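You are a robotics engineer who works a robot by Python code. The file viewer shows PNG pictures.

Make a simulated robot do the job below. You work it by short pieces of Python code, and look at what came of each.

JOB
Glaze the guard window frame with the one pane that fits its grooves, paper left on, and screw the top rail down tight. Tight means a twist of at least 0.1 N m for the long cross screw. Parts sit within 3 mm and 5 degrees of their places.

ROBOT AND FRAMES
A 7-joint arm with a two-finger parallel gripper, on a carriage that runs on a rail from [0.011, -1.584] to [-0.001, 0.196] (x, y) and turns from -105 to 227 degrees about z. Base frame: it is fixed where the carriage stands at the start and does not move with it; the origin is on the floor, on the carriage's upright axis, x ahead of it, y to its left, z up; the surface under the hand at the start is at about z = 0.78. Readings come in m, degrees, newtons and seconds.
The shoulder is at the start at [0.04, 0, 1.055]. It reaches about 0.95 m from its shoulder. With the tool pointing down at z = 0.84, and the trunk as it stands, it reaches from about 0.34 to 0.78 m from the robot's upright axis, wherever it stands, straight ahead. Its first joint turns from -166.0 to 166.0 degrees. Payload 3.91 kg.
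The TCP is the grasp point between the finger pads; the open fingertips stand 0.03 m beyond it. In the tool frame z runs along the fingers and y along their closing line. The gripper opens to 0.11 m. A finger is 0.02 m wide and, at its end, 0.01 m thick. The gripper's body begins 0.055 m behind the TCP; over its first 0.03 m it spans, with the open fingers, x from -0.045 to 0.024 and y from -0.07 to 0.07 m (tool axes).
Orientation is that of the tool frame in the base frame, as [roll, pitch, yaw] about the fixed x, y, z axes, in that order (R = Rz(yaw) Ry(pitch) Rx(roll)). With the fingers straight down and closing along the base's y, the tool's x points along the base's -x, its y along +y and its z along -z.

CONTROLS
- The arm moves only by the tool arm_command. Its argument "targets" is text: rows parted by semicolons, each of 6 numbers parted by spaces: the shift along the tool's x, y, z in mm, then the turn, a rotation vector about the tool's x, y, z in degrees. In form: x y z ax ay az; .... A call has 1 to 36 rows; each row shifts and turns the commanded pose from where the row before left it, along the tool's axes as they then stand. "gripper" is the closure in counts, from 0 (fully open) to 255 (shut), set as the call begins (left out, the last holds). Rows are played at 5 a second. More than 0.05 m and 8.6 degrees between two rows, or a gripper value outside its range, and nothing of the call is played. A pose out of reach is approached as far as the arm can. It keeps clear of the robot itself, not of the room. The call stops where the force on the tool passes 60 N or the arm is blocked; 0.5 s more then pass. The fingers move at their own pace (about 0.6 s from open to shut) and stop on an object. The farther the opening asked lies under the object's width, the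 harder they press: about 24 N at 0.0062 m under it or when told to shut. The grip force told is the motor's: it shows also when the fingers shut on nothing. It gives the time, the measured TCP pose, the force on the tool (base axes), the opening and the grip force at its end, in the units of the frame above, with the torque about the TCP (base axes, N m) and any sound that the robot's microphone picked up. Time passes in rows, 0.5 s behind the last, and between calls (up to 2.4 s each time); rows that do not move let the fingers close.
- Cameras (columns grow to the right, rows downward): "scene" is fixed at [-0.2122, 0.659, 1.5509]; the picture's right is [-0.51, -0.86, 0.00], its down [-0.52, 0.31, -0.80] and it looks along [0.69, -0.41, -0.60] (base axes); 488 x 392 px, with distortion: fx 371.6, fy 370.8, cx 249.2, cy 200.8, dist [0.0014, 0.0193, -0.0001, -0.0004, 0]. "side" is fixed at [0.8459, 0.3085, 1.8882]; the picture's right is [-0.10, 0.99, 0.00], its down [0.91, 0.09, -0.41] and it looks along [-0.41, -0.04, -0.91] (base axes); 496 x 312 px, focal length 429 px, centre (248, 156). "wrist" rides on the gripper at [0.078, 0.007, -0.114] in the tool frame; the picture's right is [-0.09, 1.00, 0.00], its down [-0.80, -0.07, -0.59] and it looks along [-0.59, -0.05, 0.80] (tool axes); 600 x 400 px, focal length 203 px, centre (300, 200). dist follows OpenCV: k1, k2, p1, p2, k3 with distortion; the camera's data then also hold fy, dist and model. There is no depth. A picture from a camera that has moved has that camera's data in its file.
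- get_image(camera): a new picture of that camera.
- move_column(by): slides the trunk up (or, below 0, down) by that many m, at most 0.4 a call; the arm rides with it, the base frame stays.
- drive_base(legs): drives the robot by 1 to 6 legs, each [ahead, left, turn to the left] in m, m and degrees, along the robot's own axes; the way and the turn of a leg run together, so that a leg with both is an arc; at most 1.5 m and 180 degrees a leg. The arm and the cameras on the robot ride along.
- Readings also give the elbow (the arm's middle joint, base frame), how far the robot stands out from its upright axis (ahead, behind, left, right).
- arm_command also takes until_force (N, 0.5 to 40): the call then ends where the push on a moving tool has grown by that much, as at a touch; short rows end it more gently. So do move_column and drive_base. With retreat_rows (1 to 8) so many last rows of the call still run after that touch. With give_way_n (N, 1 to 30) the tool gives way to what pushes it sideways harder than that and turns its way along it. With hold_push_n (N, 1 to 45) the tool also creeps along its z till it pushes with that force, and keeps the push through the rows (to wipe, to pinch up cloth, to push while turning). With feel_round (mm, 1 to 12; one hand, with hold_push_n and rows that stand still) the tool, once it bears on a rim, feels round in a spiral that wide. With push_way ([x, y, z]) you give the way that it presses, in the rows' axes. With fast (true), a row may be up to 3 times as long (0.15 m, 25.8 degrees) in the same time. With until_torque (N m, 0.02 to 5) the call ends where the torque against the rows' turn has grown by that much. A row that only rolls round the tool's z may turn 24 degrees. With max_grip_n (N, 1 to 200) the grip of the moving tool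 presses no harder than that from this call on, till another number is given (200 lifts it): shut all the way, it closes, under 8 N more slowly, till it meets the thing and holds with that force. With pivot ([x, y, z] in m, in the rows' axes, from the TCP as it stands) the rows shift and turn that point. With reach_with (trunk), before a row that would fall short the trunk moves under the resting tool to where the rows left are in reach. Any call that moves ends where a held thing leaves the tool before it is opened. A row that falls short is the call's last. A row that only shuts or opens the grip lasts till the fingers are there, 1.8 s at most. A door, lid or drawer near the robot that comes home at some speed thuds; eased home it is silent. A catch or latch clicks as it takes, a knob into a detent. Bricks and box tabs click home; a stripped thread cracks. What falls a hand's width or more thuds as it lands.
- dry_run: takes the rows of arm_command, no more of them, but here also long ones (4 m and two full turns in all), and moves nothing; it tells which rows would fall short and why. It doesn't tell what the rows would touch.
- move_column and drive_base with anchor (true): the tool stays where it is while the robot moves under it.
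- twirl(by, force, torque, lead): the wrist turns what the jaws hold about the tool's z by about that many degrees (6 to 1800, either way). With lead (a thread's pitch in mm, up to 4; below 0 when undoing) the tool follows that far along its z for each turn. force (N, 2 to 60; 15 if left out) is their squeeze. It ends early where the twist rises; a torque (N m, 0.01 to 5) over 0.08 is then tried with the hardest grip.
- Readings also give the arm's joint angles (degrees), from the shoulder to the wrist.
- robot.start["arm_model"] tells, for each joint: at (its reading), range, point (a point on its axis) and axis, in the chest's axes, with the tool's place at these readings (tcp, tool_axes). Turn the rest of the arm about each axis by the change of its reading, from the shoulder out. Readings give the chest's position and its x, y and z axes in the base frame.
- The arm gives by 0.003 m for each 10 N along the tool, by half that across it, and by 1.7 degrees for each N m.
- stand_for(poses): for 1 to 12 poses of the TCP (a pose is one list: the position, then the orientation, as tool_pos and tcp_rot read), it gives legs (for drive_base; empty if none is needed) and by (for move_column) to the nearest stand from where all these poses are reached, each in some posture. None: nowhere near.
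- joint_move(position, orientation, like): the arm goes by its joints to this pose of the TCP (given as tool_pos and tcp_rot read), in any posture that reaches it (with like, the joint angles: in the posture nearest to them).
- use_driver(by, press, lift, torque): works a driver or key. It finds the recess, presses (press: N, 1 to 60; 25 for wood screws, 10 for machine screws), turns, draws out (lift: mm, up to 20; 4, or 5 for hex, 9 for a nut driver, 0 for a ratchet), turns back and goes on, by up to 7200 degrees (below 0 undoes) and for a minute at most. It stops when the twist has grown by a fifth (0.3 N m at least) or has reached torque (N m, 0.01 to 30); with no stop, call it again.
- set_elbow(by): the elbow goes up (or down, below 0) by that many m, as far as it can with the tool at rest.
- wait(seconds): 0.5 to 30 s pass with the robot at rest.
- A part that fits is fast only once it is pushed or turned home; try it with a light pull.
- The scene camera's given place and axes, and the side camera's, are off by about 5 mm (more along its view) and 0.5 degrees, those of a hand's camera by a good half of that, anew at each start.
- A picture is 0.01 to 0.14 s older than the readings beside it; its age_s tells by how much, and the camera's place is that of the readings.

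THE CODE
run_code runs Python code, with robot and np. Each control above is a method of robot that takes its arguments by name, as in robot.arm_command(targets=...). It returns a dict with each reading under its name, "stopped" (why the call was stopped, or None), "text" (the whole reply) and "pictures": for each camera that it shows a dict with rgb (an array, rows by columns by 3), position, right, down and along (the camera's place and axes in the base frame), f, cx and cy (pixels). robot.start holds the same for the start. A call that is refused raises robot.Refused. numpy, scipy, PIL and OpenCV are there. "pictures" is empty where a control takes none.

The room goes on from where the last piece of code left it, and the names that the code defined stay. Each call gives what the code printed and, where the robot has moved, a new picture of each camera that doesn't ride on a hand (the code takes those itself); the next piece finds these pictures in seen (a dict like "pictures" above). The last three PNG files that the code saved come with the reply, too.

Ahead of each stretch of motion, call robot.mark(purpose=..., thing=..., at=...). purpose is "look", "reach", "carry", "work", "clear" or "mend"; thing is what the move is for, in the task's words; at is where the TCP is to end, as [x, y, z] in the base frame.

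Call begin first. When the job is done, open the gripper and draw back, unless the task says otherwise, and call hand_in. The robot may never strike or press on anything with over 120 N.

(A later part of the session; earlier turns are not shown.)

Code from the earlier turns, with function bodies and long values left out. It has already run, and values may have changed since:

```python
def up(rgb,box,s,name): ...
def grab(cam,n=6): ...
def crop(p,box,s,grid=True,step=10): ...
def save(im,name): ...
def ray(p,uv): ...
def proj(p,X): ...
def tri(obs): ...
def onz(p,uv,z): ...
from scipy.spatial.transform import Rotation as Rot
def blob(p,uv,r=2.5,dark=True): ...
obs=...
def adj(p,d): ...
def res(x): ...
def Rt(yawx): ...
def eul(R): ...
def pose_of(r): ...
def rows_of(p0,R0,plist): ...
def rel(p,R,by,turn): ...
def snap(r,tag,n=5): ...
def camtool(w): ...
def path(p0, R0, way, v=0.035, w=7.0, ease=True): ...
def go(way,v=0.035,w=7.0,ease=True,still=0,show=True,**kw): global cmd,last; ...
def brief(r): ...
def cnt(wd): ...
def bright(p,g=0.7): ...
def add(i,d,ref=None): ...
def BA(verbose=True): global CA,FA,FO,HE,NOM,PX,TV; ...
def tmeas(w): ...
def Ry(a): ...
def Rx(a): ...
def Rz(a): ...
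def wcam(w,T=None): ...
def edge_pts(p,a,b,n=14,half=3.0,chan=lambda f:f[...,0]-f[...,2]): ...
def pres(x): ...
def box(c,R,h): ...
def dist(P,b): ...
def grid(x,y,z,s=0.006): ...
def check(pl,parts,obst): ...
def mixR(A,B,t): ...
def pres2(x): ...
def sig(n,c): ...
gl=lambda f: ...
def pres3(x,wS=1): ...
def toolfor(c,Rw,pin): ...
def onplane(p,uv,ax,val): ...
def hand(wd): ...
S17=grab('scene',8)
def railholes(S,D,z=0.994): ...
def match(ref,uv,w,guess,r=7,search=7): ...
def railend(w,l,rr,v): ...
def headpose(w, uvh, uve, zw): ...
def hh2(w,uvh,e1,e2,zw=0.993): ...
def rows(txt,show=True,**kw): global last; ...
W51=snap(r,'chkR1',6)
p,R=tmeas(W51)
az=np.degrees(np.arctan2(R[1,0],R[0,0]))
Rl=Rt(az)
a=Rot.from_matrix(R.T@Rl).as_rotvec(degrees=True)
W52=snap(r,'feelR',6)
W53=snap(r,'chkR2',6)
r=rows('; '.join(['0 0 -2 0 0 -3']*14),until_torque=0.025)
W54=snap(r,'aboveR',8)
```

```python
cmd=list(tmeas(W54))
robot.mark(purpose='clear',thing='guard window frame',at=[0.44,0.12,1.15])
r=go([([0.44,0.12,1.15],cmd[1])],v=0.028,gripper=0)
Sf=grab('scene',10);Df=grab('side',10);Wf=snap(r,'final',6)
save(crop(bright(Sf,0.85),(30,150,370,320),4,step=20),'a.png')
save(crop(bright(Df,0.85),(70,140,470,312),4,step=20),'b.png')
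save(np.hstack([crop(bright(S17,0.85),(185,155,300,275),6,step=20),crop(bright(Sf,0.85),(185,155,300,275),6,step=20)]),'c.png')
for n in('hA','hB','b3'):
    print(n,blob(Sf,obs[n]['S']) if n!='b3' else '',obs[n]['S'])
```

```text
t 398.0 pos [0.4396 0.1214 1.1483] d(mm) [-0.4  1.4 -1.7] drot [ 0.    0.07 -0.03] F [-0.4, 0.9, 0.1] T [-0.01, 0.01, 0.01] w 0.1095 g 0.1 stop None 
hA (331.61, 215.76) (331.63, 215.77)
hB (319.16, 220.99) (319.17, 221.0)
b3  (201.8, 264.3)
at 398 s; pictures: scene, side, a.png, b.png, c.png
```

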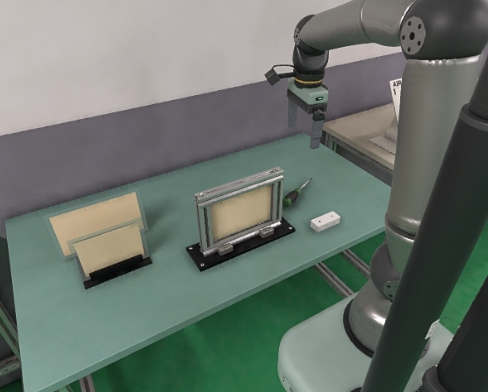

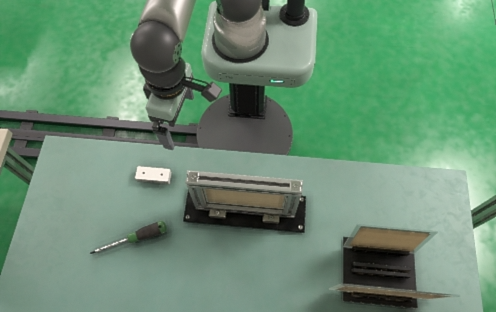

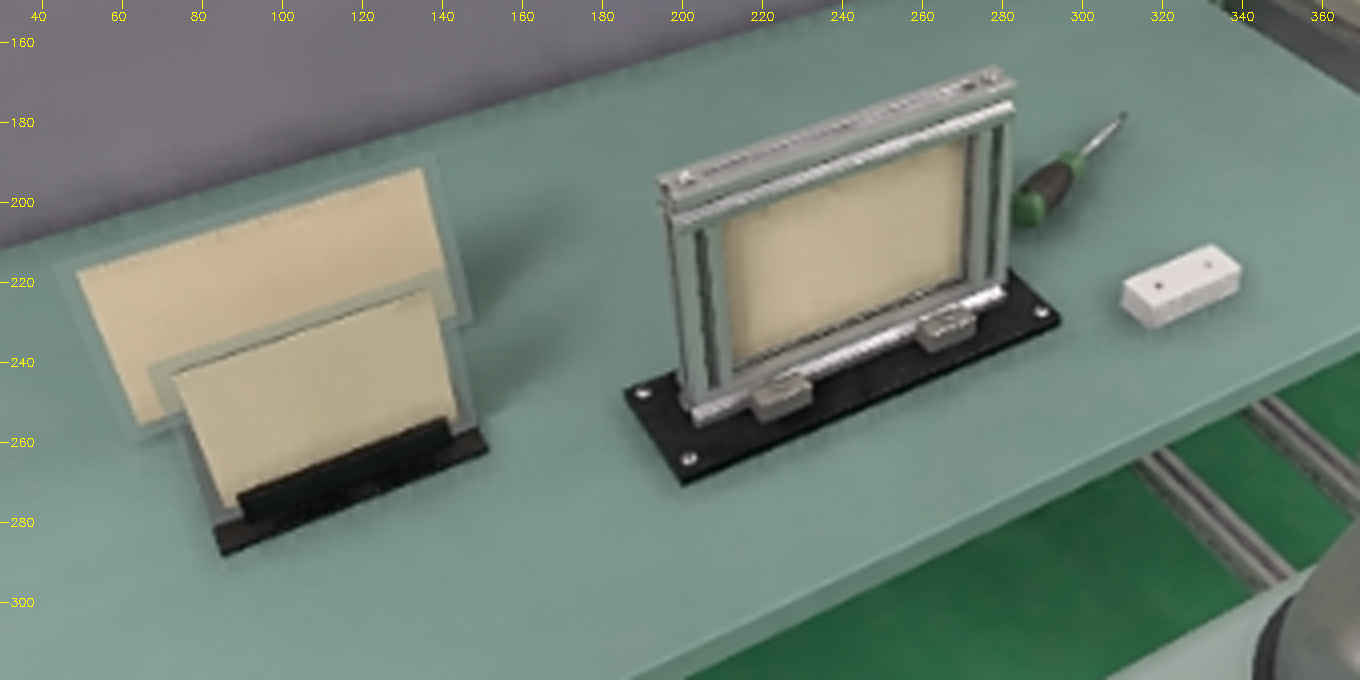

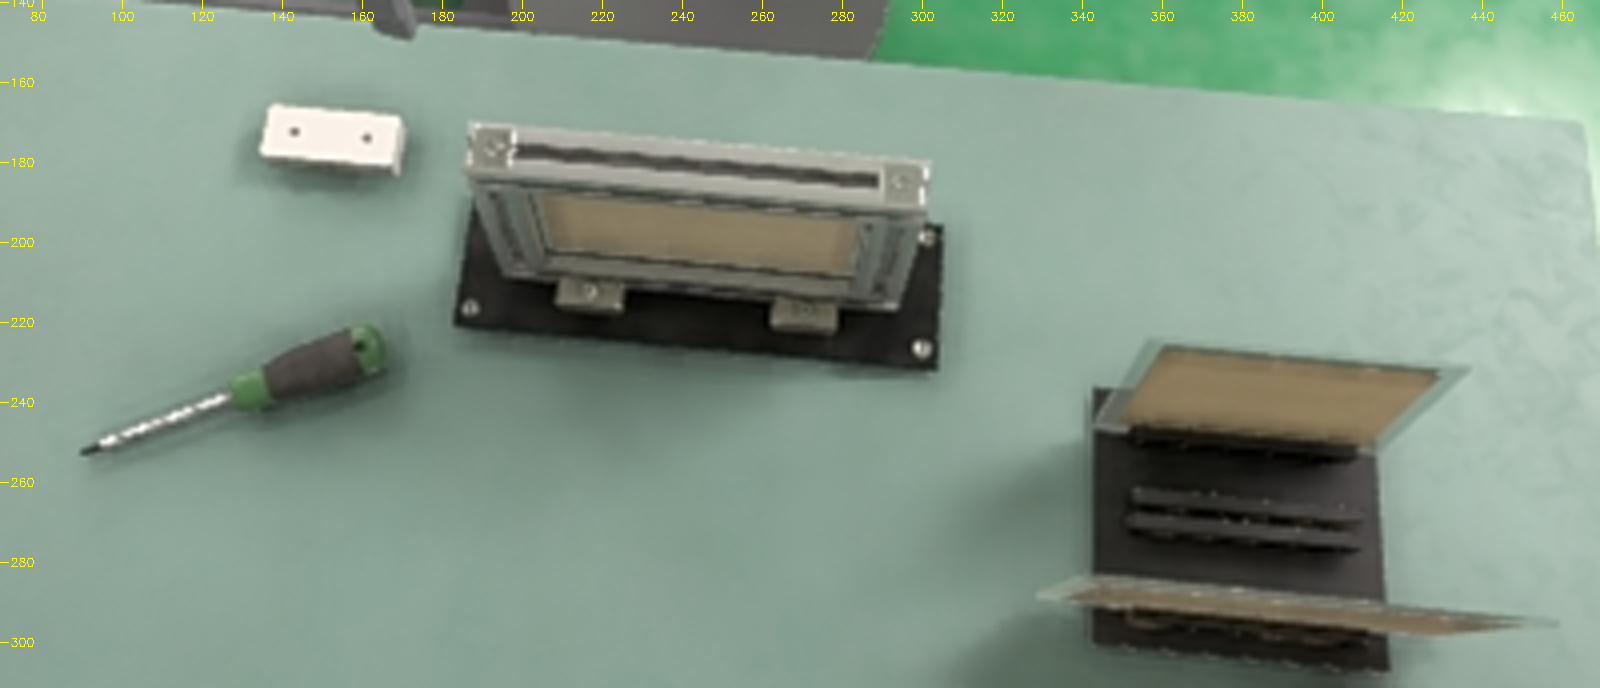

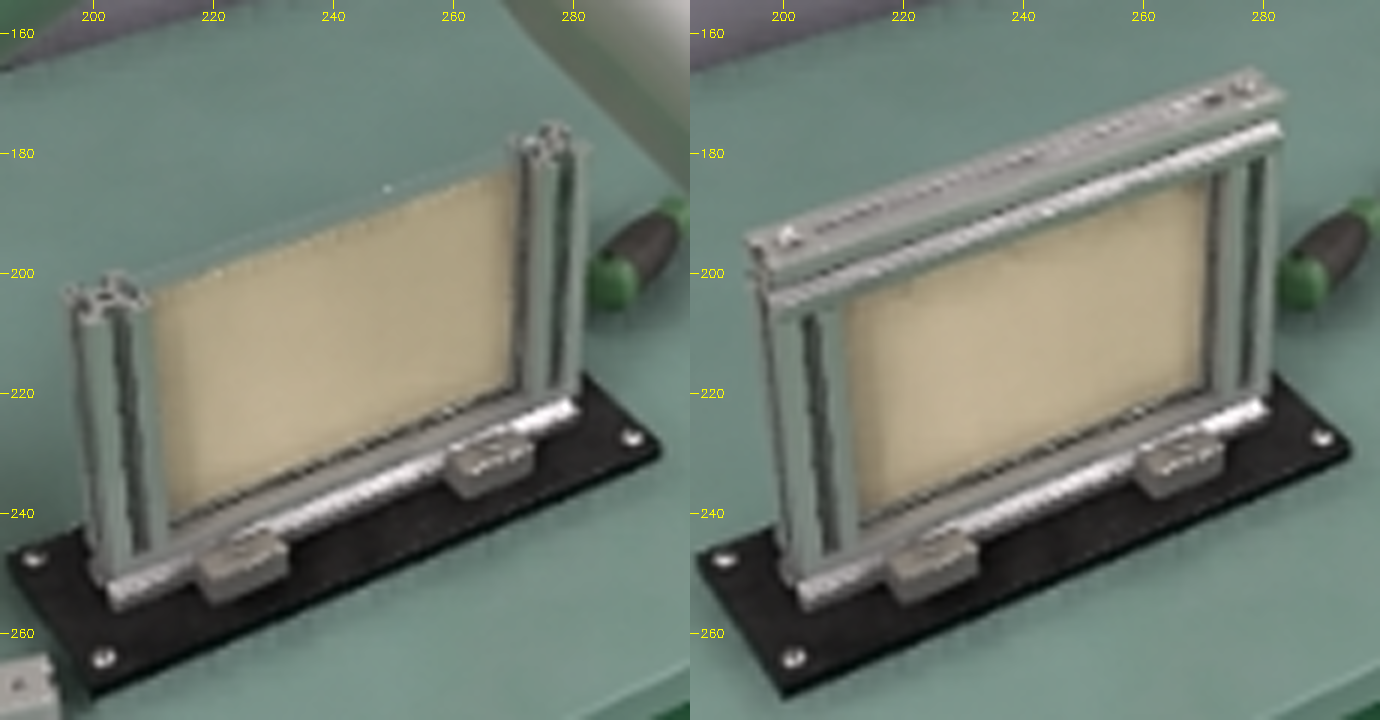

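Request:
hand_in()

```text
Handed in.
```

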